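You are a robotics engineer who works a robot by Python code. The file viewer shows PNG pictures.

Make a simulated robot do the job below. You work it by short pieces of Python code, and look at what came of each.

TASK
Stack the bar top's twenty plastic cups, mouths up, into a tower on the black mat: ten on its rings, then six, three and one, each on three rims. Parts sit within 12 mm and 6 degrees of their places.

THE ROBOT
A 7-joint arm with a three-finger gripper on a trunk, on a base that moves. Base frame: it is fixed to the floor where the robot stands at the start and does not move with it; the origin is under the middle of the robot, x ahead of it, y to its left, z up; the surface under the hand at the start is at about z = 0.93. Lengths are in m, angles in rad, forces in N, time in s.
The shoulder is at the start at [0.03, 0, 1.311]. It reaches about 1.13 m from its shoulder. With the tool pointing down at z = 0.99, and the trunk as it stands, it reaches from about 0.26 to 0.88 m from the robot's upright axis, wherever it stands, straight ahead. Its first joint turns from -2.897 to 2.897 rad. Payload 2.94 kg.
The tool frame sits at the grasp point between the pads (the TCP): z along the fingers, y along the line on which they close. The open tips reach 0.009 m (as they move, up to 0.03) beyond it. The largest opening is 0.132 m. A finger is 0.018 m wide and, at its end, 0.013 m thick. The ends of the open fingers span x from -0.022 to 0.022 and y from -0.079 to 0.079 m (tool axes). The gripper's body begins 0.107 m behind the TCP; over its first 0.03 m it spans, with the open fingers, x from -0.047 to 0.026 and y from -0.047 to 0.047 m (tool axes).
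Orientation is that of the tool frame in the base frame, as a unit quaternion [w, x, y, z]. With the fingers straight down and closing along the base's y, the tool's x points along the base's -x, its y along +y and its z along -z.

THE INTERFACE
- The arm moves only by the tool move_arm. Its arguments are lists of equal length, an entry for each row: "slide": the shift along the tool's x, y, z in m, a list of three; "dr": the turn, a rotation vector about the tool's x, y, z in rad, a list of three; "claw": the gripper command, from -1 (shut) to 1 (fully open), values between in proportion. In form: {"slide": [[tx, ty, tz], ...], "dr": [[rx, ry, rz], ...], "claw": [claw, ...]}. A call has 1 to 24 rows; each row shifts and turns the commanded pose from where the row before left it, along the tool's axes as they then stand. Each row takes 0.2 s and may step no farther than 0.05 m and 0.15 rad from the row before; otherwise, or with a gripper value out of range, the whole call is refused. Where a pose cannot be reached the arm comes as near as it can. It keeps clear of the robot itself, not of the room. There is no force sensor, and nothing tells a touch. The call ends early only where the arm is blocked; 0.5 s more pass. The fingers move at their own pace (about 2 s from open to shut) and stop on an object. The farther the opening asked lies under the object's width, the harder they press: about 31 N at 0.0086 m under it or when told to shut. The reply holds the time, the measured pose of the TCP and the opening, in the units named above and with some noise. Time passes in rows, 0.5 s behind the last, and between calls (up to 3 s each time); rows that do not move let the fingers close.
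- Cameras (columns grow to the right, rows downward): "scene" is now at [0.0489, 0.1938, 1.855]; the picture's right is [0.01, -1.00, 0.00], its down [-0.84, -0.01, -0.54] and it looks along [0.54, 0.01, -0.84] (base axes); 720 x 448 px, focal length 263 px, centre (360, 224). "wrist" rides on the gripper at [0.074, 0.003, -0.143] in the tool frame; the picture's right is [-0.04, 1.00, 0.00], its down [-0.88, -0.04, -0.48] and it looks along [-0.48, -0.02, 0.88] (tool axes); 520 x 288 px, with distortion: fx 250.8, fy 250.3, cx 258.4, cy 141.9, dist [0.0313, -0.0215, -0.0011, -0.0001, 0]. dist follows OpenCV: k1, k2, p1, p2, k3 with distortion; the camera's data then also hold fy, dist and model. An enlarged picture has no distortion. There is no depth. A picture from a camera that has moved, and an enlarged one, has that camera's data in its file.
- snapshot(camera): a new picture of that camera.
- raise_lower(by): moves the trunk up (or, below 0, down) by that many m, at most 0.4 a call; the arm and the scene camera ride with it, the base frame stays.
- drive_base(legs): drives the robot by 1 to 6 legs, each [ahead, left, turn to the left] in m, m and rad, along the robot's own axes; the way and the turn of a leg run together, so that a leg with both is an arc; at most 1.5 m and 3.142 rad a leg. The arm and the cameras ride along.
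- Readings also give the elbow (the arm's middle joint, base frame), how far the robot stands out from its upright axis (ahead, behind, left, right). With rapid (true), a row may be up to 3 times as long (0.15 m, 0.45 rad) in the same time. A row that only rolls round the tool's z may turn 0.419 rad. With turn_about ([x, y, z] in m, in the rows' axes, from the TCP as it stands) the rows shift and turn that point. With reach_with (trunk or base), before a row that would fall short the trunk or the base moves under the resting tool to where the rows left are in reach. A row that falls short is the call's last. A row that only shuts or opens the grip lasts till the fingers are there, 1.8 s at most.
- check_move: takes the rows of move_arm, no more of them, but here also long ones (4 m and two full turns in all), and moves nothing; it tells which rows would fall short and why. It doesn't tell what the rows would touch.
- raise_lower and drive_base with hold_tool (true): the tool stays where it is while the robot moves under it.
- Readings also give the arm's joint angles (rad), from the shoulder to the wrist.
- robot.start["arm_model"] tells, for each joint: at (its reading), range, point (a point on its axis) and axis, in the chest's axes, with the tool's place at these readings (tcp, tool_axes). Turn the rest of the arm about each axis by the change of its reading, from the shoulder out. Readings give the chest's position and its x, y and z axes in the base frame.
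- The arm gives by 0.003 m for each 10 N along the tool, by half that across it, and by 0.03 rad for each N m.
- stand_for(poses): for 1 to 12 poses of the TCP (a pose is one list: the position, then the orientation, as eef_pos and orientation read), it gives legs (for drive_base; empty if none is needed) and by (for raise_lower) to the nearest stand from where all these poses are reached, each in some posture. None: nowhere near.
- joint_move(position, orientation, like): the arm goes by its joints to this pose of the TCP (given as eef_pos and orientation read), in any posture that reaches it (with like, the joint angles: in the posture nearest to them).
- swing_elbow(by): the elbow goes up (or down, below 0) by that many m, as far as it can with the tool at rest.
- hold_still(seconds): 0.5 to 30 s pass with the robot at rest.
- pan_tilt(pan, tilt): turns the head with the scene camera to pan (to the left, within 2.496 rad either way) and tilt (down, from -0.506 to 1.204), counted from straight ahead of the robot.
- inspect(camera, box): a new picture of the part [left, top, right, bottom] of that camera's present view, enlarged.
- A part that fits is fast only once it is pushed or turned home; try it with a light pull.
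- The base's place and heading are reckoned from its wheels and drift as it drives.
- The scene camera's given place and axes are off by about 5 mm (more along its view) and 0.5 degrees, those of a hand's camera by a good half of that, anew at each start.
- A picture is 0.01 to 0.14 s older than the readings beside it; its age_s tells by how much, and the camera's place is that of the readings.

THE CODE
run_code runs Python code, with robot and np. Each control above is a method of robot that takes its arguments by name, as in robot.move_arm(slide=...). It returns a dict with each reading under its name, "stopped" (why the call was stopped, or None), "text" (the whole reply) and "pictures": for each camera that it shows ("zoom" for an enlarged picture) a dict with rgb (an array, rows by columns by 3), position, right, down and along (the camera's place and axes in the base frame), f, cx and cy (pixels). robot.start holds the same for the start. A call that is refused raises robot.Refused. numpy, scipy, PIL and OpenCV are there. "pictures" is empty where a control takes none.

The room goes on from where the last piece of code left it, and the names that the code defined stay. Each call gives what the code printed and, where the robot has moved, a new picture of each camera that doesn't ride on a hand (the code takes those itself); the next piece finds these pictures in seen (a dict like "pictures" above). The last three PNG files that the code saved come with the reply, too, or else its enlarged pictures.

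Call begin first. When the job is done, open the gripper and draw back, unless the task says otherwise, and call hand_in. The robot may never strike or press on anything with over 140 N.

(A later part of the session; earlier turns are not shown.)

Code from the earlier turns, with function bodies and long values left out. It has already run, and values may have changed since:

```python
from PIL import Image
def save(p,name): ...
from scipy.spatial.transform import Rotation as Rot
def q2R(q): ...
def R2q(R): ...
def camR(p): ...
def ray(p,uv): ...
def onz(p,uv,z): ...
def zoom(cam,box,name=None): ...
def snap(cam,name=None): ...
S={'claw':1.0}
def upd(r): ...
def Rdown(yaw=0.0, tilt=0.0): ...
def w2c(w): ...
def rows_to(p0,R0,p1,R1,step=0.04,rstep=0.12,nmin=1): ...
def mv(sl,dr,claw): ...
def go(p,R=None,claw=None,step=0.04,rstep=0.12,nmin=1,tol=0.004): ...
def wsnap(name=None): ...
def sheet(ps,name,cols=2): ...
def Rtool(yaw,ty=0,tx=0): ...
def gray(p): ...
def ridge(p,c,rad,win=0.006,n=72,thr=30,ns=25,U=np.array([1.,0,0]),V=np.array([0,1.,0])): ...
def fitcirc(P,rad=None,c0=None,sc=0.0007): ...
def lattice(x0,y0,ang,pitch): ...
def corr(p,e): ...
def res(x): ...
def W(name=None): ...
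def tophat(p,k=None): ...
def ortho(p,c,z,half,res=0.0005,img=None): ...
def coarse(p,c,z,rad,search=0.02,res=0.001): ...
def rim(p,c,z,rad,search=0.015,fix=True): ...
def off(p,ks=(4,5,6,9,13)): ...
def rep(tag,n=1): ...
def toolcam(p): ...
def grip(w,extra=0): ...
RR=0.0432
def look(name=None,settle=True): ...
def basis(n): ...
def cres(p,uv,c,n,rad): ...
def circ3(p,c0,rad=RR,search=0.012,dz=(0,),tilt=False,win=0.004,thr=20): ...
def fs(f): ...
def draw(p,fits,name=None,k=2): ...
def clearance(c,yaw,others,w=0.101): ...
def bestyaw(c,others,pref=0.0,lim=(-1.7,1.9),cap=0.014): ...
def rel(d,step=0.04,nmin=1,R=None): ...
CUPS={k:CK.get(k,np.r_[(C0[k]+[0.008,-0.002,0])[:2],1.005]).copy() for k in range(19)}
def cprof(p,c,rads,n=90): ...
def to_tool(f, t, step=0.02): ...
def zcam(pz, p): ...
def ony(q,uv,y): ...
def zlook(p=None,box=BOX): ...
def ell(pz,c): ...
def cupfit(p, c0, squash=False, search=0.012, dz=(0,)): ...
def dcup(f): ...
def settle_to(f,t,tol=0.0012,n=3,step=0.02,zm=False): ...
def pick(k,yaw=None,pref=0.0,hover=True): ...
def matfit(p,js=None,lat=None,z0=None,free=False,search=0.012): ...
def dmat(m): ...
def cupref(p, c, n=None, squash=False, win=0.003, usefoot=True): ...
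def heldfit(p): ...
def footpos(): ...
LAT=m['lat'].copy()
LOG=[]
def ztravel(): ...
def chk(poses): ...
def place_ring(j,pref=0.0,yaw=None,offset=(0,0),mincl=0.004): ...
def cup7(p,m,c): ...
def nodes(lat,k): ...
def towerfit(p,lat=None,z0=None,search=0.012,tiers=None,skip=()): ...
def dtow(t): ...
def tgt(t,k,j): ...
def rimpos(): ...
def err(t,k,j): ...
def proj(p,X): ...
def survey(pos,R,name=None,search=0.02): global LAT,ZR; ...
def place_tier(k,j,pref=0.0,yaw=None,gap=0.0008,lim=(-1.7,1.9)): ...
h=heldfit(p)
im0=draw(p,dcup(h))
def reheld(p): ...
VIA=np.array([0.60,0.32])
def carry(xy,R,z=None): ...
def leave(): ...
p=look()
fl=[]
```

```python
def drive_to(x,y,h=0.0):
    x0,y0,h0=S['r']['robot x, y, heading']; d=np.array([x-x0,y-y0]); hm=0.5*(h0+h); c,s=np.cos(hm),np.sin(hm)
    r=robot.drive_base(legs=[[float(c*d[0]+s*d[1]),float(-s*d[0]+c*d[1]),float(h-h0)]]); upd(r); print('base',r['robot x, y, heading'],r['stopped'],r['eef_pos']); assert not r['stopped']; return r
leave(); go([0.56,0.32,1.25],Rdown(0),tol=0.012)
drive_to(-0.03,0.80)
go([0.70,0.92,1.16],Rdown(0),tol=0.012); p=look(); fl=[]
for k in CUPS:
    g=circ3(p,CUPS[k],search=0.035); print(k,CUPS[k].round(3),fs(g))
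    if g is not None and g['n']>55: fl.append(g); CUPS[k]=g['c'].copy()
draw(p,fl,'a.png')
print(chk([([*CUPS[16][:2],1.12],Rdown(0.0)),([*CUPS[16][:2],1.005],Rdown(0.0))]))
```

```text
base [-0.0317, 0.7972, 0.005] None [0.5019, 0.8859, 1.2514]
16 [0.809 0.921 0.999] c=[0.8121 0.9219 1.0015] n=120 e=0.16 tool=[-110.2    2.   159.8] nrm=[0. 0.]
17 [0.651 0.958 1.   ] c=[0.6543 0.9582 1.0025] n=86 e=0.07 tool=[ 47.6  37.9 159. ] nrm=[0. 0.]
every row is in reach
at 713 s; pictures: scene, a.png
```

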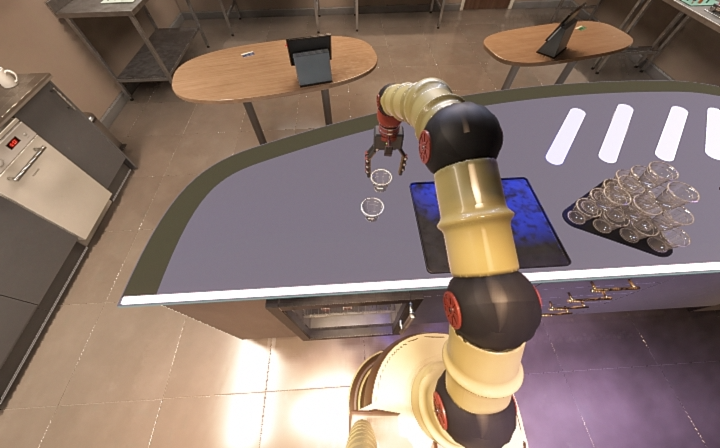

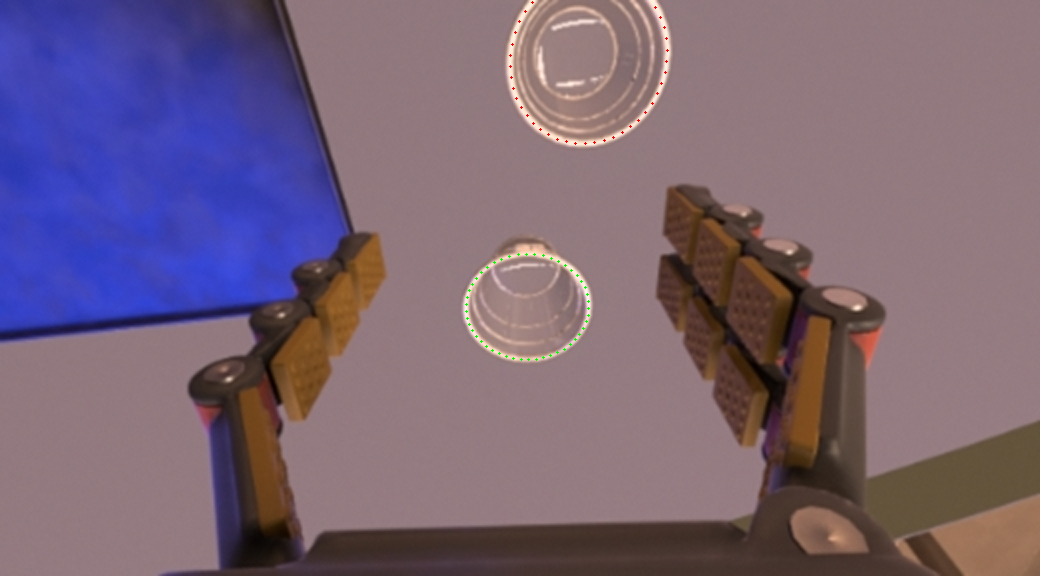

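```python
def bring():
    rel([0,0,0.10],step=0.025); b=S['r']['robot x, y, heading']
    go([b[0]+0.56,b[1]+0.12,1.28],Rdown(0),step=0.03,tol=0.012)
    drive_to(0.035,0.17); upd(robot.hold_still(seconds=1.0)); p=look(); print('held',fs(heldfit(p)),S['r']['grip_width'])
    go([0.62,0.06,1.285],Rdown(-0.6),step=0.03,tol=0.012); p=look(); t=towerfit(p,search=0.024,tiers=(1,2)); t=towerfit(p,t['lat'],t['z'],search=0.004)
    print(t['lat'].round(4),t['z'],t['e'],t['N']); draw(p,dtow(t),'a.png'); return t
pick(16,yaw=0.0); t=bring()
```

```text
pick 16 yaw 0.00 clear 91.3 pre [-3.5 -0.1  9.9] held c=[0.8149 0.9199 1.0103] n=94 e=0.13 tool=[-3.4 -0.5  9.9] nrm=[-0.001  0.005] w 0.0892
base [0.0429, 0.1717, 0.009] None [0.5975, 0.2955, 1.2793]
held c=[0.6025 0.2934 1.2693] n=93 e=0.16 tool=[-4.4 -0.8 11. ] nrm=[ 0.008 -0.008] 0.0892
[ 0.6742 -0.0572 -0.9519  0.0948] 1.0082279591150662 0.0005002706851693351 871
at 733 s; pictures: scene, a.png
```

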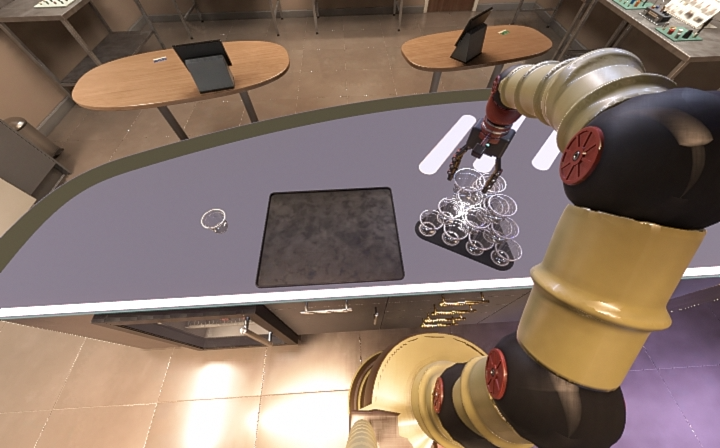

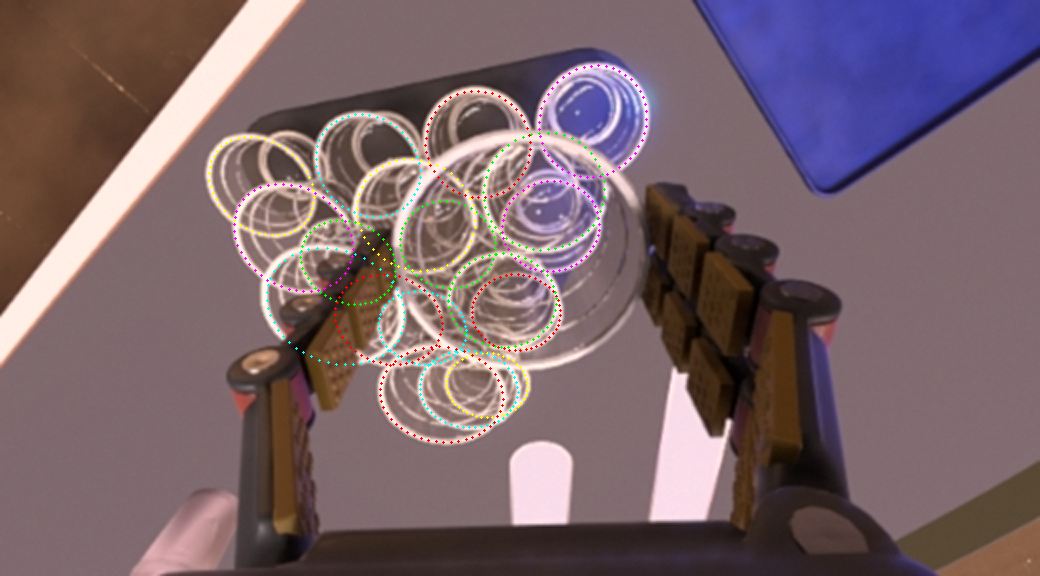

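```python
LAT=t['lat'].copy(); ZR=t['z']
place_tier(2,0,pref=-1.5); Image.fromarray(LOG[-1]).save('b.png')
rel([0,0,0.03]); p,t=survey([0.66,-0.05,1.29],Rtool(-0.1,0.15),'c.png',search=0.008)
```

```text
(1, 1) [ 0.4 -0.1  1. ] 80    (1, 3) [ 0.4 -1.8  1.4] 86    (1, 0) [0.6 0.  1.5] 80    (2, 1) [ 0.1 -0.9 -2.3] 83    (2, 2) [-2.  -2.9 -3. ] 85
tier 2 0 yaw -1.44 clear 16.9 err [ 0.7 -0.1 -0.2] held [-3.4 -0.5  9.9] [-3.3 -0.5 10.1] [ 0.    -0.001] N 666
  placed c=[ 0.6675 -0.0044  1.1513] n=82 e=0.15 tool=[-2.7 -1.5 50.9] nrm=[0.004 0.007] off [ 0.1  0.2 -0.6]
[ 0.6746 -0.0573 -0.9531  0.0948] 1.0089 e 0.00043 876
   (0, 5) [-0.6  1.   1.2] 47
   (0, 2) [-0.5  0.2  0.2] 62
   (0, 6) [0.3 0.2 0.3] 53
   (0, 3) [-1.6  1.2 -1.4] 73
   (0, 1) [-1.6 -0.6  8.5] 53
   (0, 8) [-0.3  0.1  0.6] 62
   (0, 4) [-0.8 -0.   3. ] 80
   (0, 7) [0.6 0.8 2.7] 78
   (0, 9) not seen
   (0, 0) [-0.3 -0.1  0.2] 77
   (1, 1) [ 0.1 -0.3  0.6] 88
   (1, 4) [ 0.3 -0.1  0.5] 97
   (1, 2) [ 1.6 -0.9 -3. ] 80
   (1, 3) [ 0.1 -1.9  1.5] 99
   (1, 5) [1.4 1.  0.7] 89
   (1, 0) [ 0.3 -0.5  1.9] 90
   (2, 1) [-0.1 -0.1 -0.5] 107
   (2, 2) [-2.  -1.4 -0.6] 115
   (2, 0) [ 0.2  0.3 -1.1] 100
at 748 s; pictures: scene, b.png, c.png
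```

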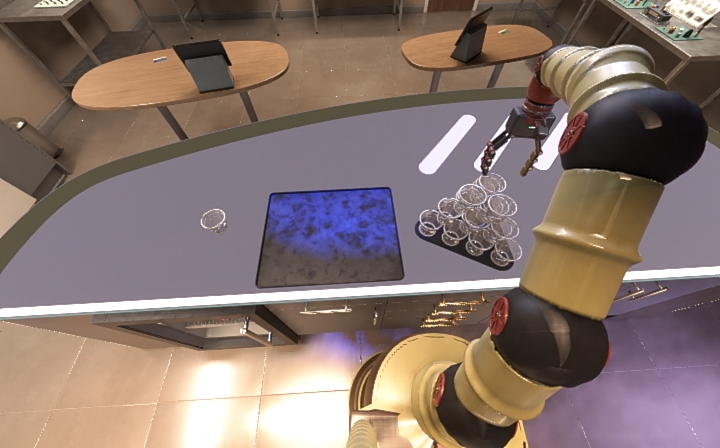

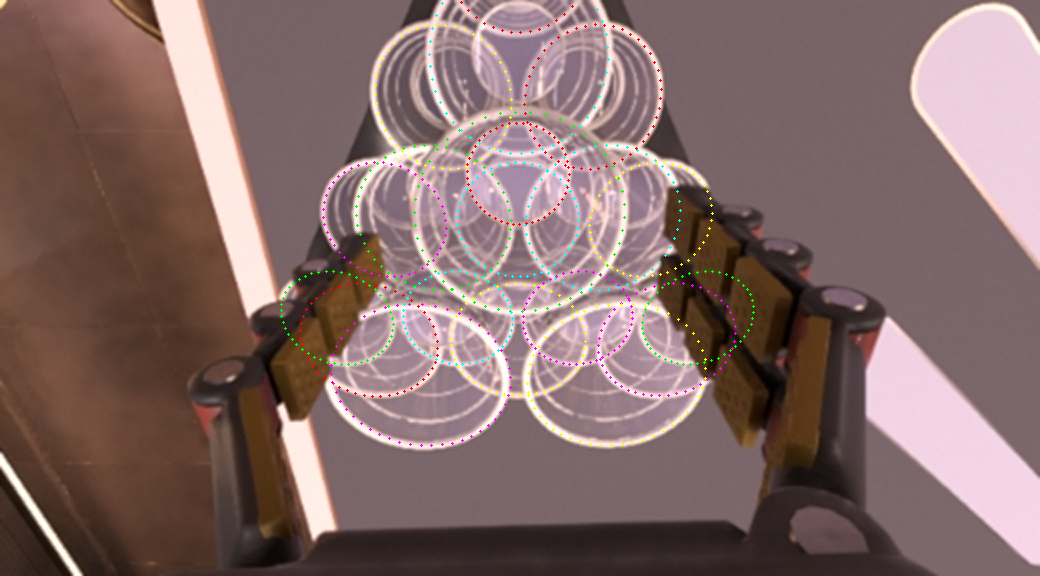

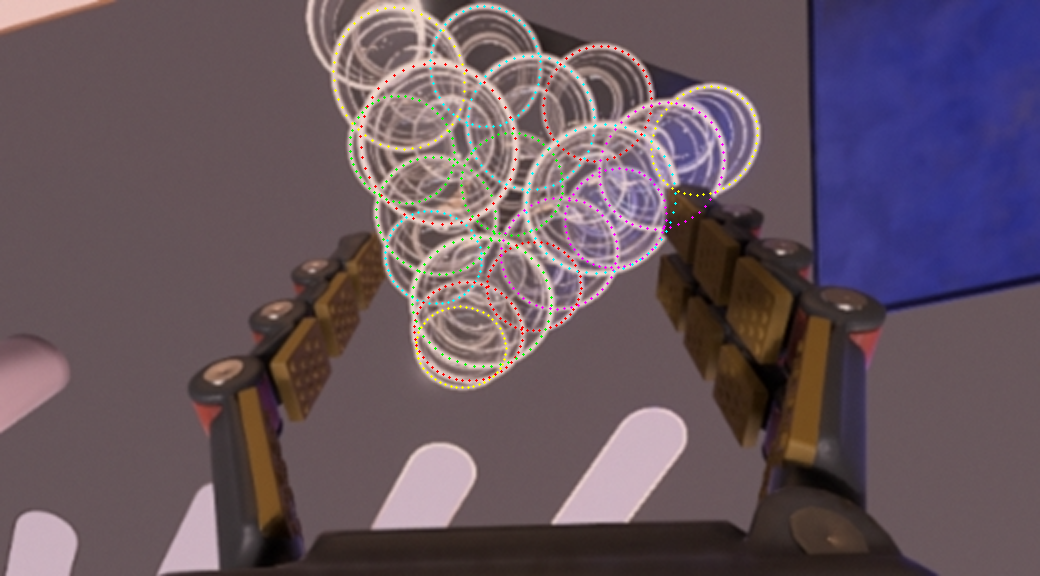

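```python
leave(); go([0.58,0.30,1.27],Rdown(0),tol=0.012)
drive_to(-0.01,0.62)
go([0.60,0.90,1.15],Rdown(0.3),tol=0.012); p=look(); g=circ3(p,CUPS[17],search=0.035); print(fs(g)); assert g['n']>55; CUPS[17]=g['c'].copy()
pick(17,yaw=0.3); t=bring()
```

```text
base [-0.0111, 0.633, 0.001] None [0.5289, 0.7524, 1.2667]
c=[0.6549 0.9658 1.0014] n=112 e=0.12 tool=[-70.4  44.5 148.5] nrm=[0. 0.]
pick 17 yaw 0.30 clear 1000.0 pre [-2.5  0.4  9.7] held c=[0.6559 0.9655 1.0109] n=94 e=0.11 tool=[-2.  -0.5  9.8] nrm=[-0.002  0.   ] w 0.0893
base [0.0314, 0.164, -0.002] None [0.5986, 0.2825, 1.2803]
held c=[0.6013 0.2821 1.2698] n=95 e=0.13 tool=[-2.8 -0.8 10.5] nrm=[ 0.007 -0.001] 0.0893
[ 0.6747 -0.0574 -0.9553  0.0948] 1.0089349812479975 0.000514247941589301 777
at 782 s; pictures: scene, a.png
```

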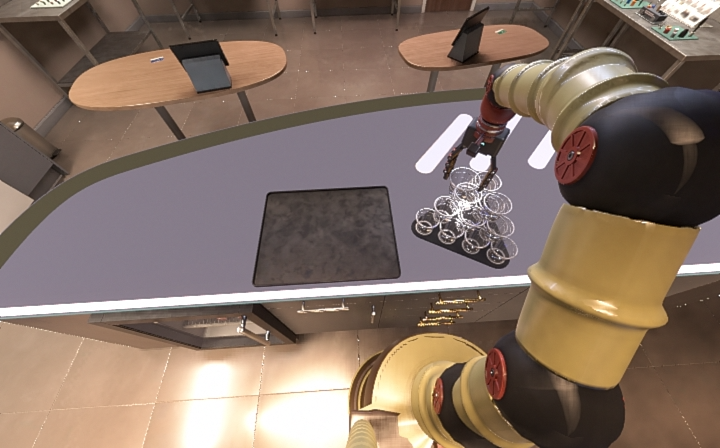

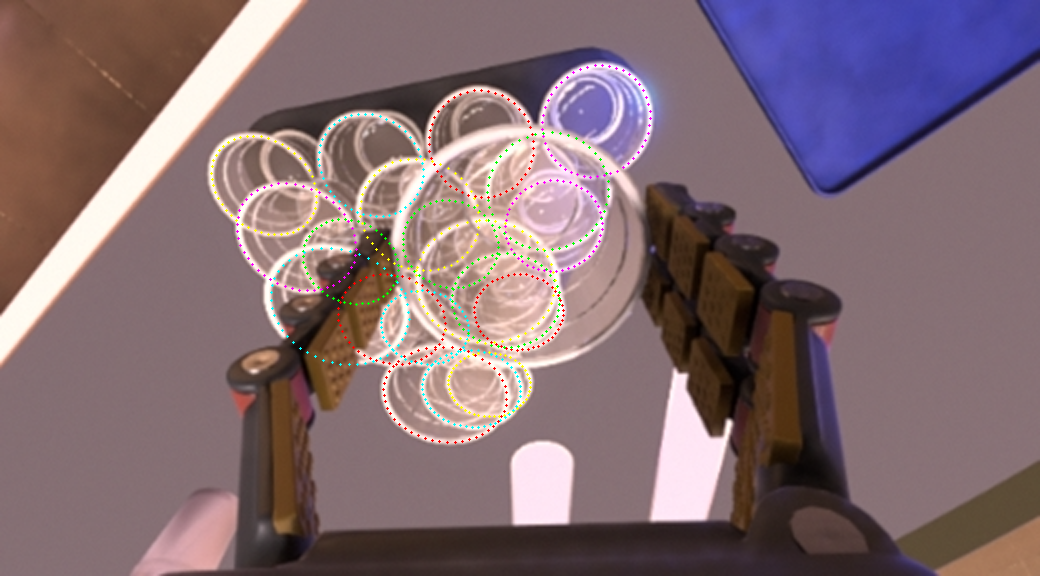

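```python
LAT=t['lat'].copy(); ZR=t['z']
place_tier(3,0,yaw=-0.2,gap=0.0002); Image.fromarray(LOG[-1]).save('b.png'); print(S['p'])
```

```text
(2, 1) [-0.3  0.2 -0.4] 108    (2, 2) [-2.3 -1.   0.1] 81    (2, 0) [0.1 0.7 0.2] 98
tier 3 0 yaw -0.20 clear 1000.0 err [-1.1  1.4  0.2] held [-1.6 -1.   9.1] [-1.6 -0.9  8.9] [-0.001 -0.006] N 686
  placed c=[ 0.674  -0.0579  1.2244] n=108 e=0.20 tool=[-1.1 -0.6 49.2] nrm=[-0.     0.002] off [-0.6  1.3 -0.6]
[ 0.6727 -0.0582  1.3217]
at 793 s; pictures: scene, b.png
```

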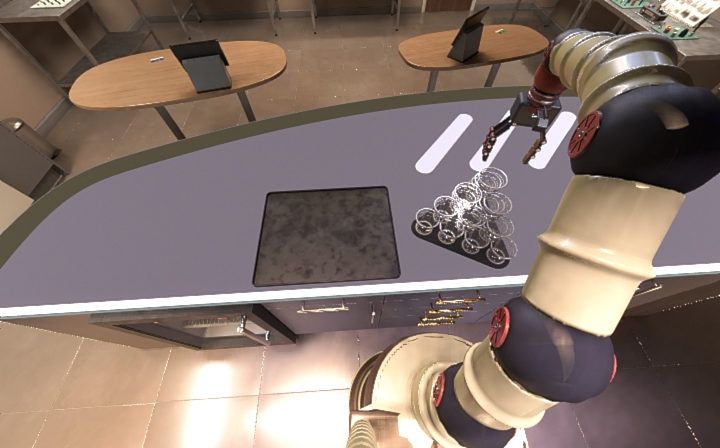

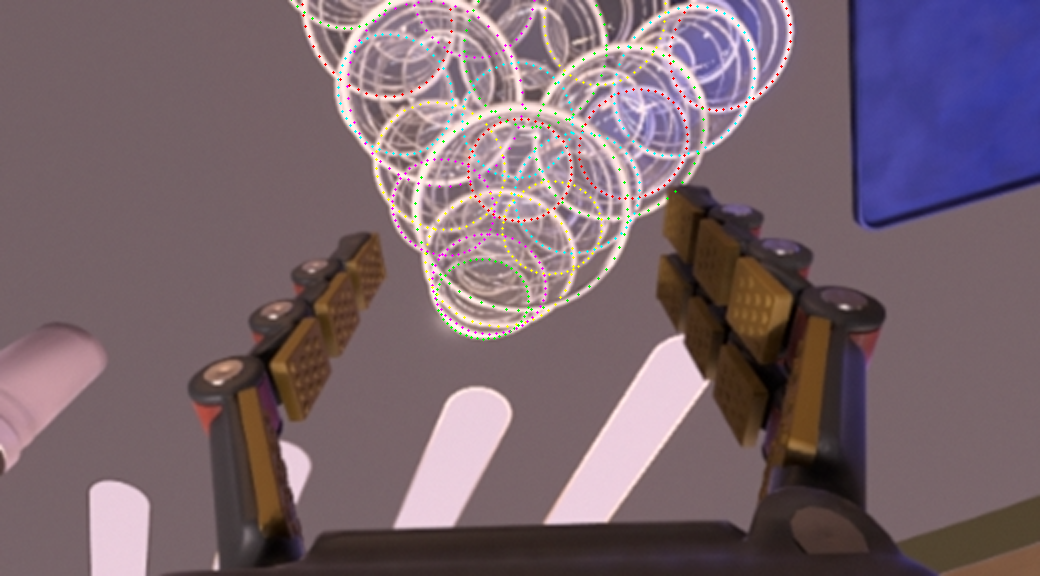

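```python
grip(0.132); rel([0,0,0.02]); go([0.58,0.30,1.34],Rdown(-0.6),tol=0.015)
go([0.58,0.33,1.24],Rtool(-1.35,-0.55),tol=0.015); robot.hold_still(seconds=10)
p=look(); t=towerfit(p,search=0.01); print(t['lat'].round(4),t['z'],t['e'],t['N'])
uv=proj(p,np.array(list(t['C'].values()))); print(uv.min(0),uv.max(0))
box=[max(0,uv[:,0].min()-40),max(0,uv[:,1].min()-40),min(520,uv[:,0].max()+40),min(288,uv[:,1].max()+30)]
pz=zlook(p,box); sheet([draw(pz,[]),draw(pz,dtow(t))],'a.png',1)
for kj,c in t['C'].items():
    g=circ3(p,c,search=0.004); print(kj,None if g is None else (((g['c']-c)*1000).round(1),g['n']))
zoom('scene',[395,150,555,275],'b.png')
```

```text
[ 0.675  -0.0585 -0.9516  0.0948] 1.0066705808469811 0.000535146752970155 342
[208.76737925  96.33074712] [311.25659229 230.49482262]
(0, 5) None
(0, 2) (array([-2.8,  4.3,  2.1]), 37)
(0, 6) None
(0, 3) (array([-4.3,  3.8,  0.4]), 43)
(0, 1) (array([-0. , -1.7, -1.4]), 58)
(0, 8) None
(0, 4) (array([-2.1,  5.2,  4.7]), 70)
(0, 7) (array([-1.3,  4.4,  3.7]), 55)
(0, 9) (array([-2.7,  5.5,  4.4]), 60)
(0, 0) (array([-1.2,  3.7,  4.1]), 96)
(1, 1) (array([0.5, 1.1, 0.5]), 49)
(1, 4) (array([-8.2, 51.8, 23. ]), 26)
(1, 2) (array([-2. ,  4.4,  1.7]), 35)
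(1, 3) (array([-1.3,  2.1,  2.8]), 56)
(1, 5) (array([-0.3,  3.2,  2. ]), 47)
(1, 0) (array([-0.3,  4. ,  2.8]), 87)
(2, 1) None
(2, 2) (array([-3.6,  6.5,  3.2]), 38)
(2, 0) (array([-0.1,  2.3,  1. ]), 46)
(3, 0) (array([ 0.5, -2.1, -0.8]), 29)
at 810 s; pictures: scene, a.png, b.png
```

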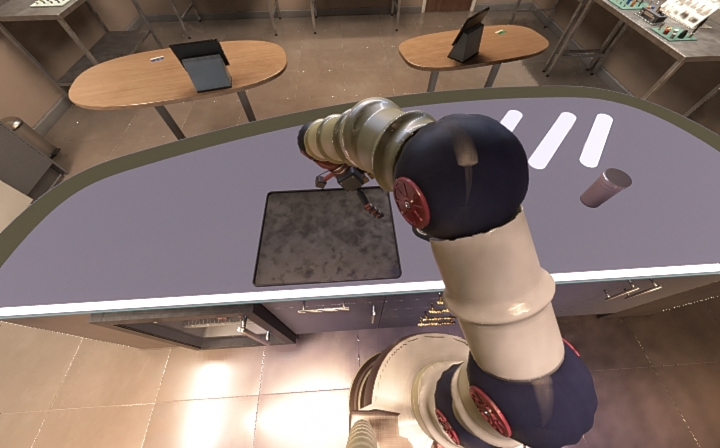

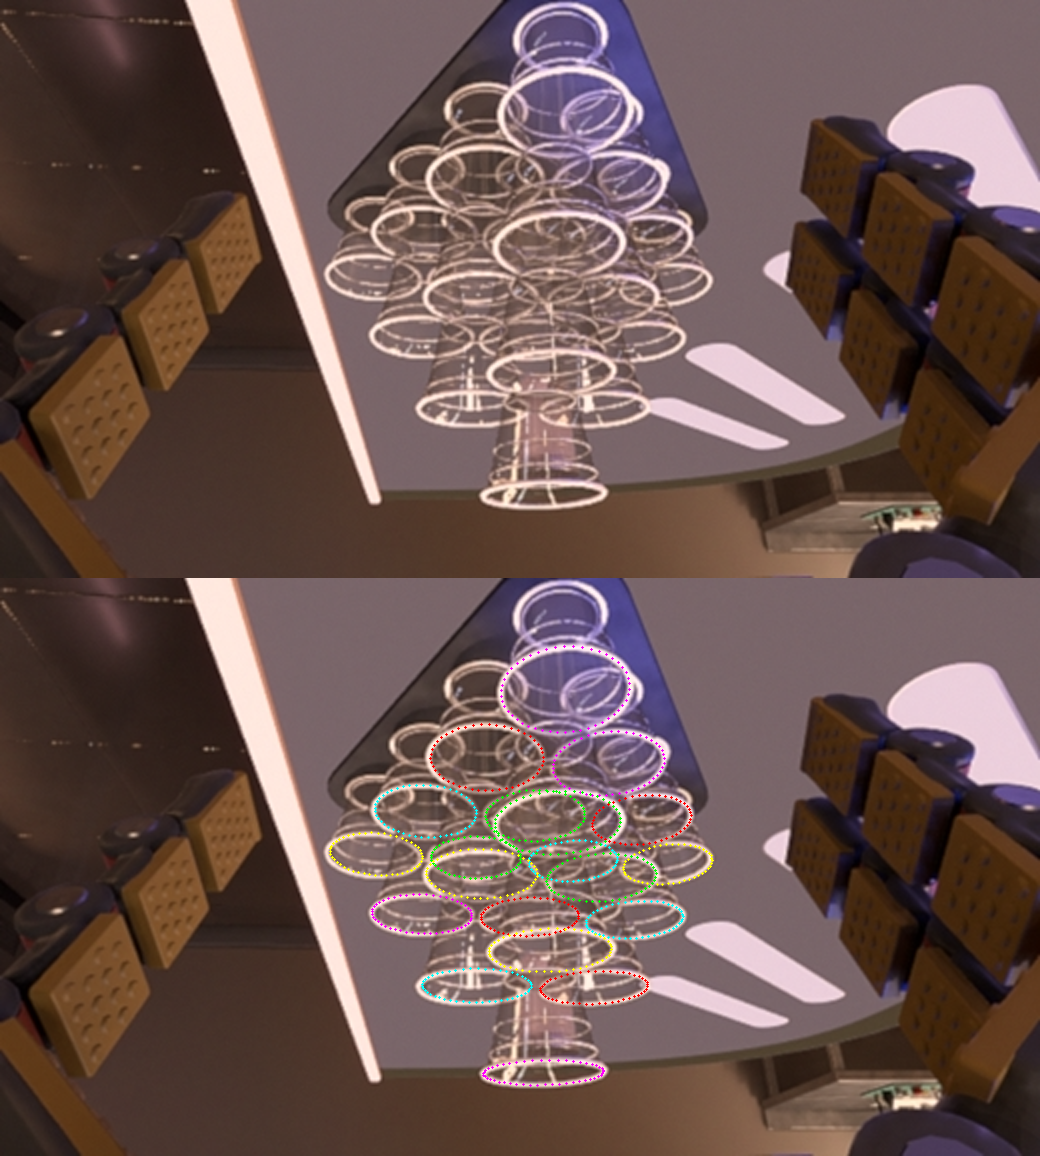

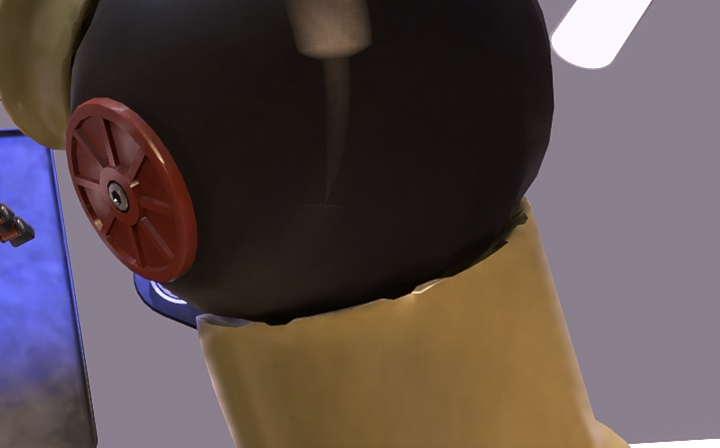

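```python
go([0.50,0.45,1.28],Rdown(-0.2),tol=0.015); go([0.36,0.66,1.28],Rdown(0.5),tol=0.015); upd(robot.hold_still(seconds=5)); print(S['r']['grip_width'],S['p'])
pz=zoom('scene',[395,150,555,275]); tophat(pz,15)
t2=towerfit(pz,search=0.02); print(t2['lat'].round(4),t2['z'],t2['e'],t2['N'])
for kj,c in t2['C'].items():
    uv=ridge(pz,c,RR,win=0.005,thr=20,n=90); x,e=fitcirc(onz(pz,uv,c[2]),RR,c); print(kj,((x[:2]-c[:2])*1000).round(1),len(uv),end=' | ')
sheet([draw(pz,[],k=1),draw(pz,dtow(t2),k=1)],'a.png',2)
```

```text
0.1316 [0.3617 0.6582 1.2804]
[ 0.6706 -0.0614 -0.9597  0.0948] 1.0171001415919627 0.001110794558639818 230
Traceback (most recent call last):
  File "code64", line 6, in <module>
    uv=ridge(pz,c,RR,win=0.005,thr=20,n=90); x,e=fitcirc(onz(pz,uv,c[2]),RR,c); print(kj,((x[:2]-c[:2])*1000).round(1),len(uv),end=' | ')
                                                         ~~~^^^^^^^^^^^^
  File "code2", line 25, in onz
    v=ray(p,uv); o=np.asarray(p['position']); return o+v*((z-o[2])/v[:,2])[:,None]
  File "code2", line 22, in ray
    n=cv2.undistortPoints(uv.reshape(-1,1,2),K,d).reshape(-1,2)
      ~~~~~~~~~~~~~~~~~~~^^^^^^^^^^^^^^^^^^^^^^^^
cv2.error: OpenCV(4.12.0) /io/opencv/modules/calib3d/src/undistort.dispatch.cpp:347: error: (-215:Assertion failed) CV_IS_MAT(_src) && CV_IS_MAT(_dst) && (_src->rows == 1 || _src->cols == 1) && (_dst->rows == 1 || _dst->cols == 1) && _src->cols + _src->rows - 1 == _dst->rows + _dst->cols - 1 && (CV_MAT_TYPE(_src->type) == CV_32FC2 || CV_MAT_TYPE(_src->type) == CV_64FC2) && (CV_MAT_TYPE(_dst->type) == CV_32FC2 || CV_MAT_TYPE(_dst->type) == CV_64FC2) in function 'cvUndistortPointsInternal'
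at 821 s; pictures: scene, 1107_zoom.png
```

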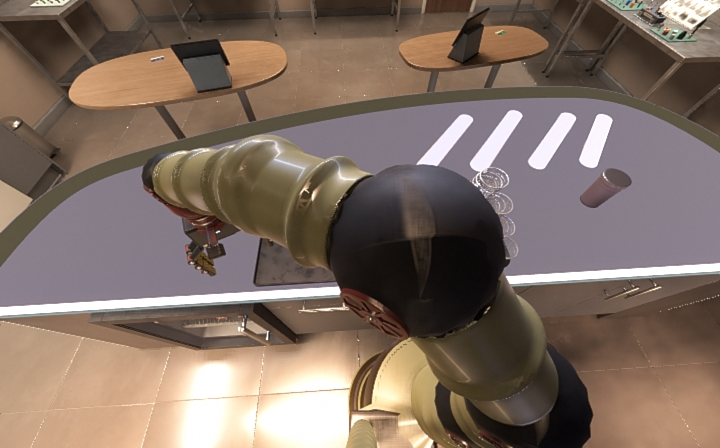

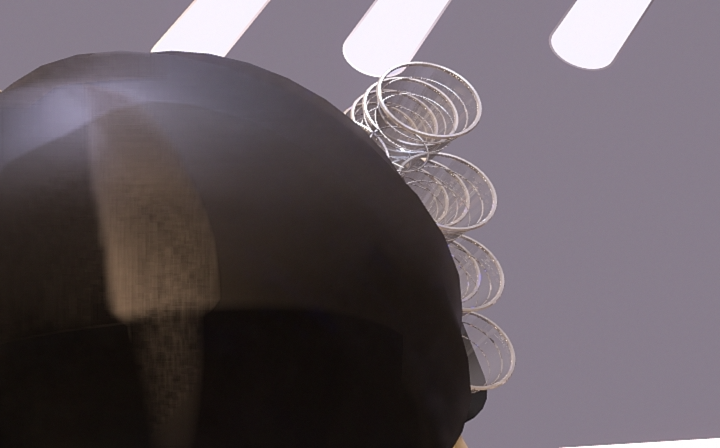

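```python
go([0.42,0.86,1.16],Rdown(0.7),tol=0.015); upd(robot.hold_still(seconds=3))
pz=zoom('scene',[395,150,555,275]); tophat(pz,15)
t2=towerfit(pz,search=0.02); print(t2['lat'].round(4),t2['z'],t2['e'],t2['N'])
for kj,c in t2['C'].items():
    uv=ridge(pz,c,RR,win=0.005,thr=20,n=90)
    if len(uv)>15: x,e=fitcirc(onz(pz,uv,c[2]),RR,c); print(kj,((x[:2]-c[:2])*1000).round(1),len(uv),end=' | ')
    else: print(kj,'hidden',end=' | ')
sheet([draw(pz,[],k=1),draw(pz,dtow(t2),k=1)],'a.png',2)
```

```text
[ 0.6676 -0.059  -0.9689  0.0948] 1.0214217498199845 0.0007480153498957286 900
(0, 5) [0.6 0.2] 63 | (0, 2) [ 0.5 -0.7] 64 | (0, 6) [ 1.4 -1.5] 58 | (0, 3) [-0.1 -0.3] 51 | (0, 1) [ 0.7 -0.9] 62 | (0, 8) [ 0.5 -1. ] 68 | (0, 4) [-0.5  0.3] 85 | (0, 7) [0.6 0.8] 81 | (0, 9) [-0.1  0.1] 82 | (0, 0) [-0.3 -0.4] 89 | (1, 1) [0.6 0. ] 69 | (1, 4) [ 0.3 -0.1] 74 | (1, 2) [ 1.2 -1. ] 60 | (1, 3) [-0.3 -0.9] 86 | (1, 5) [0.8 1.6] 84 | (1, 0) [-0.3  0.7] 83 | (2, 1) [-1.1  1.3] 78 | (2, 2) [-3.   0.7] 55 | (2, 0) [-1.3  1.8] 67 | (3, 0) [-3.4  4.3] 32 |
at 826 s; pictures: scene, a.png
```

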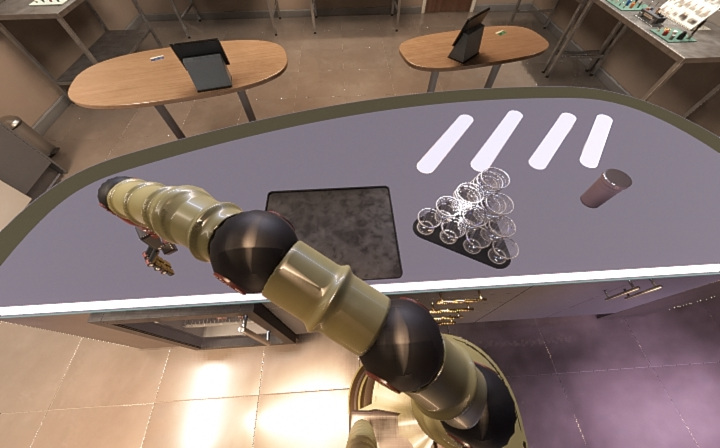

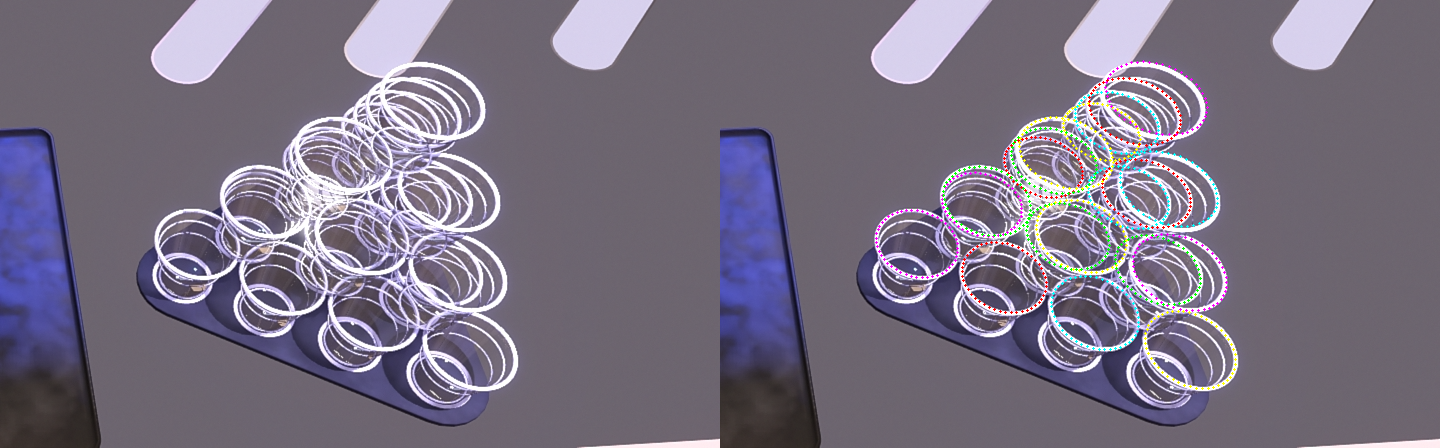

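Request:
hand_in()

```text
Handed in.
```

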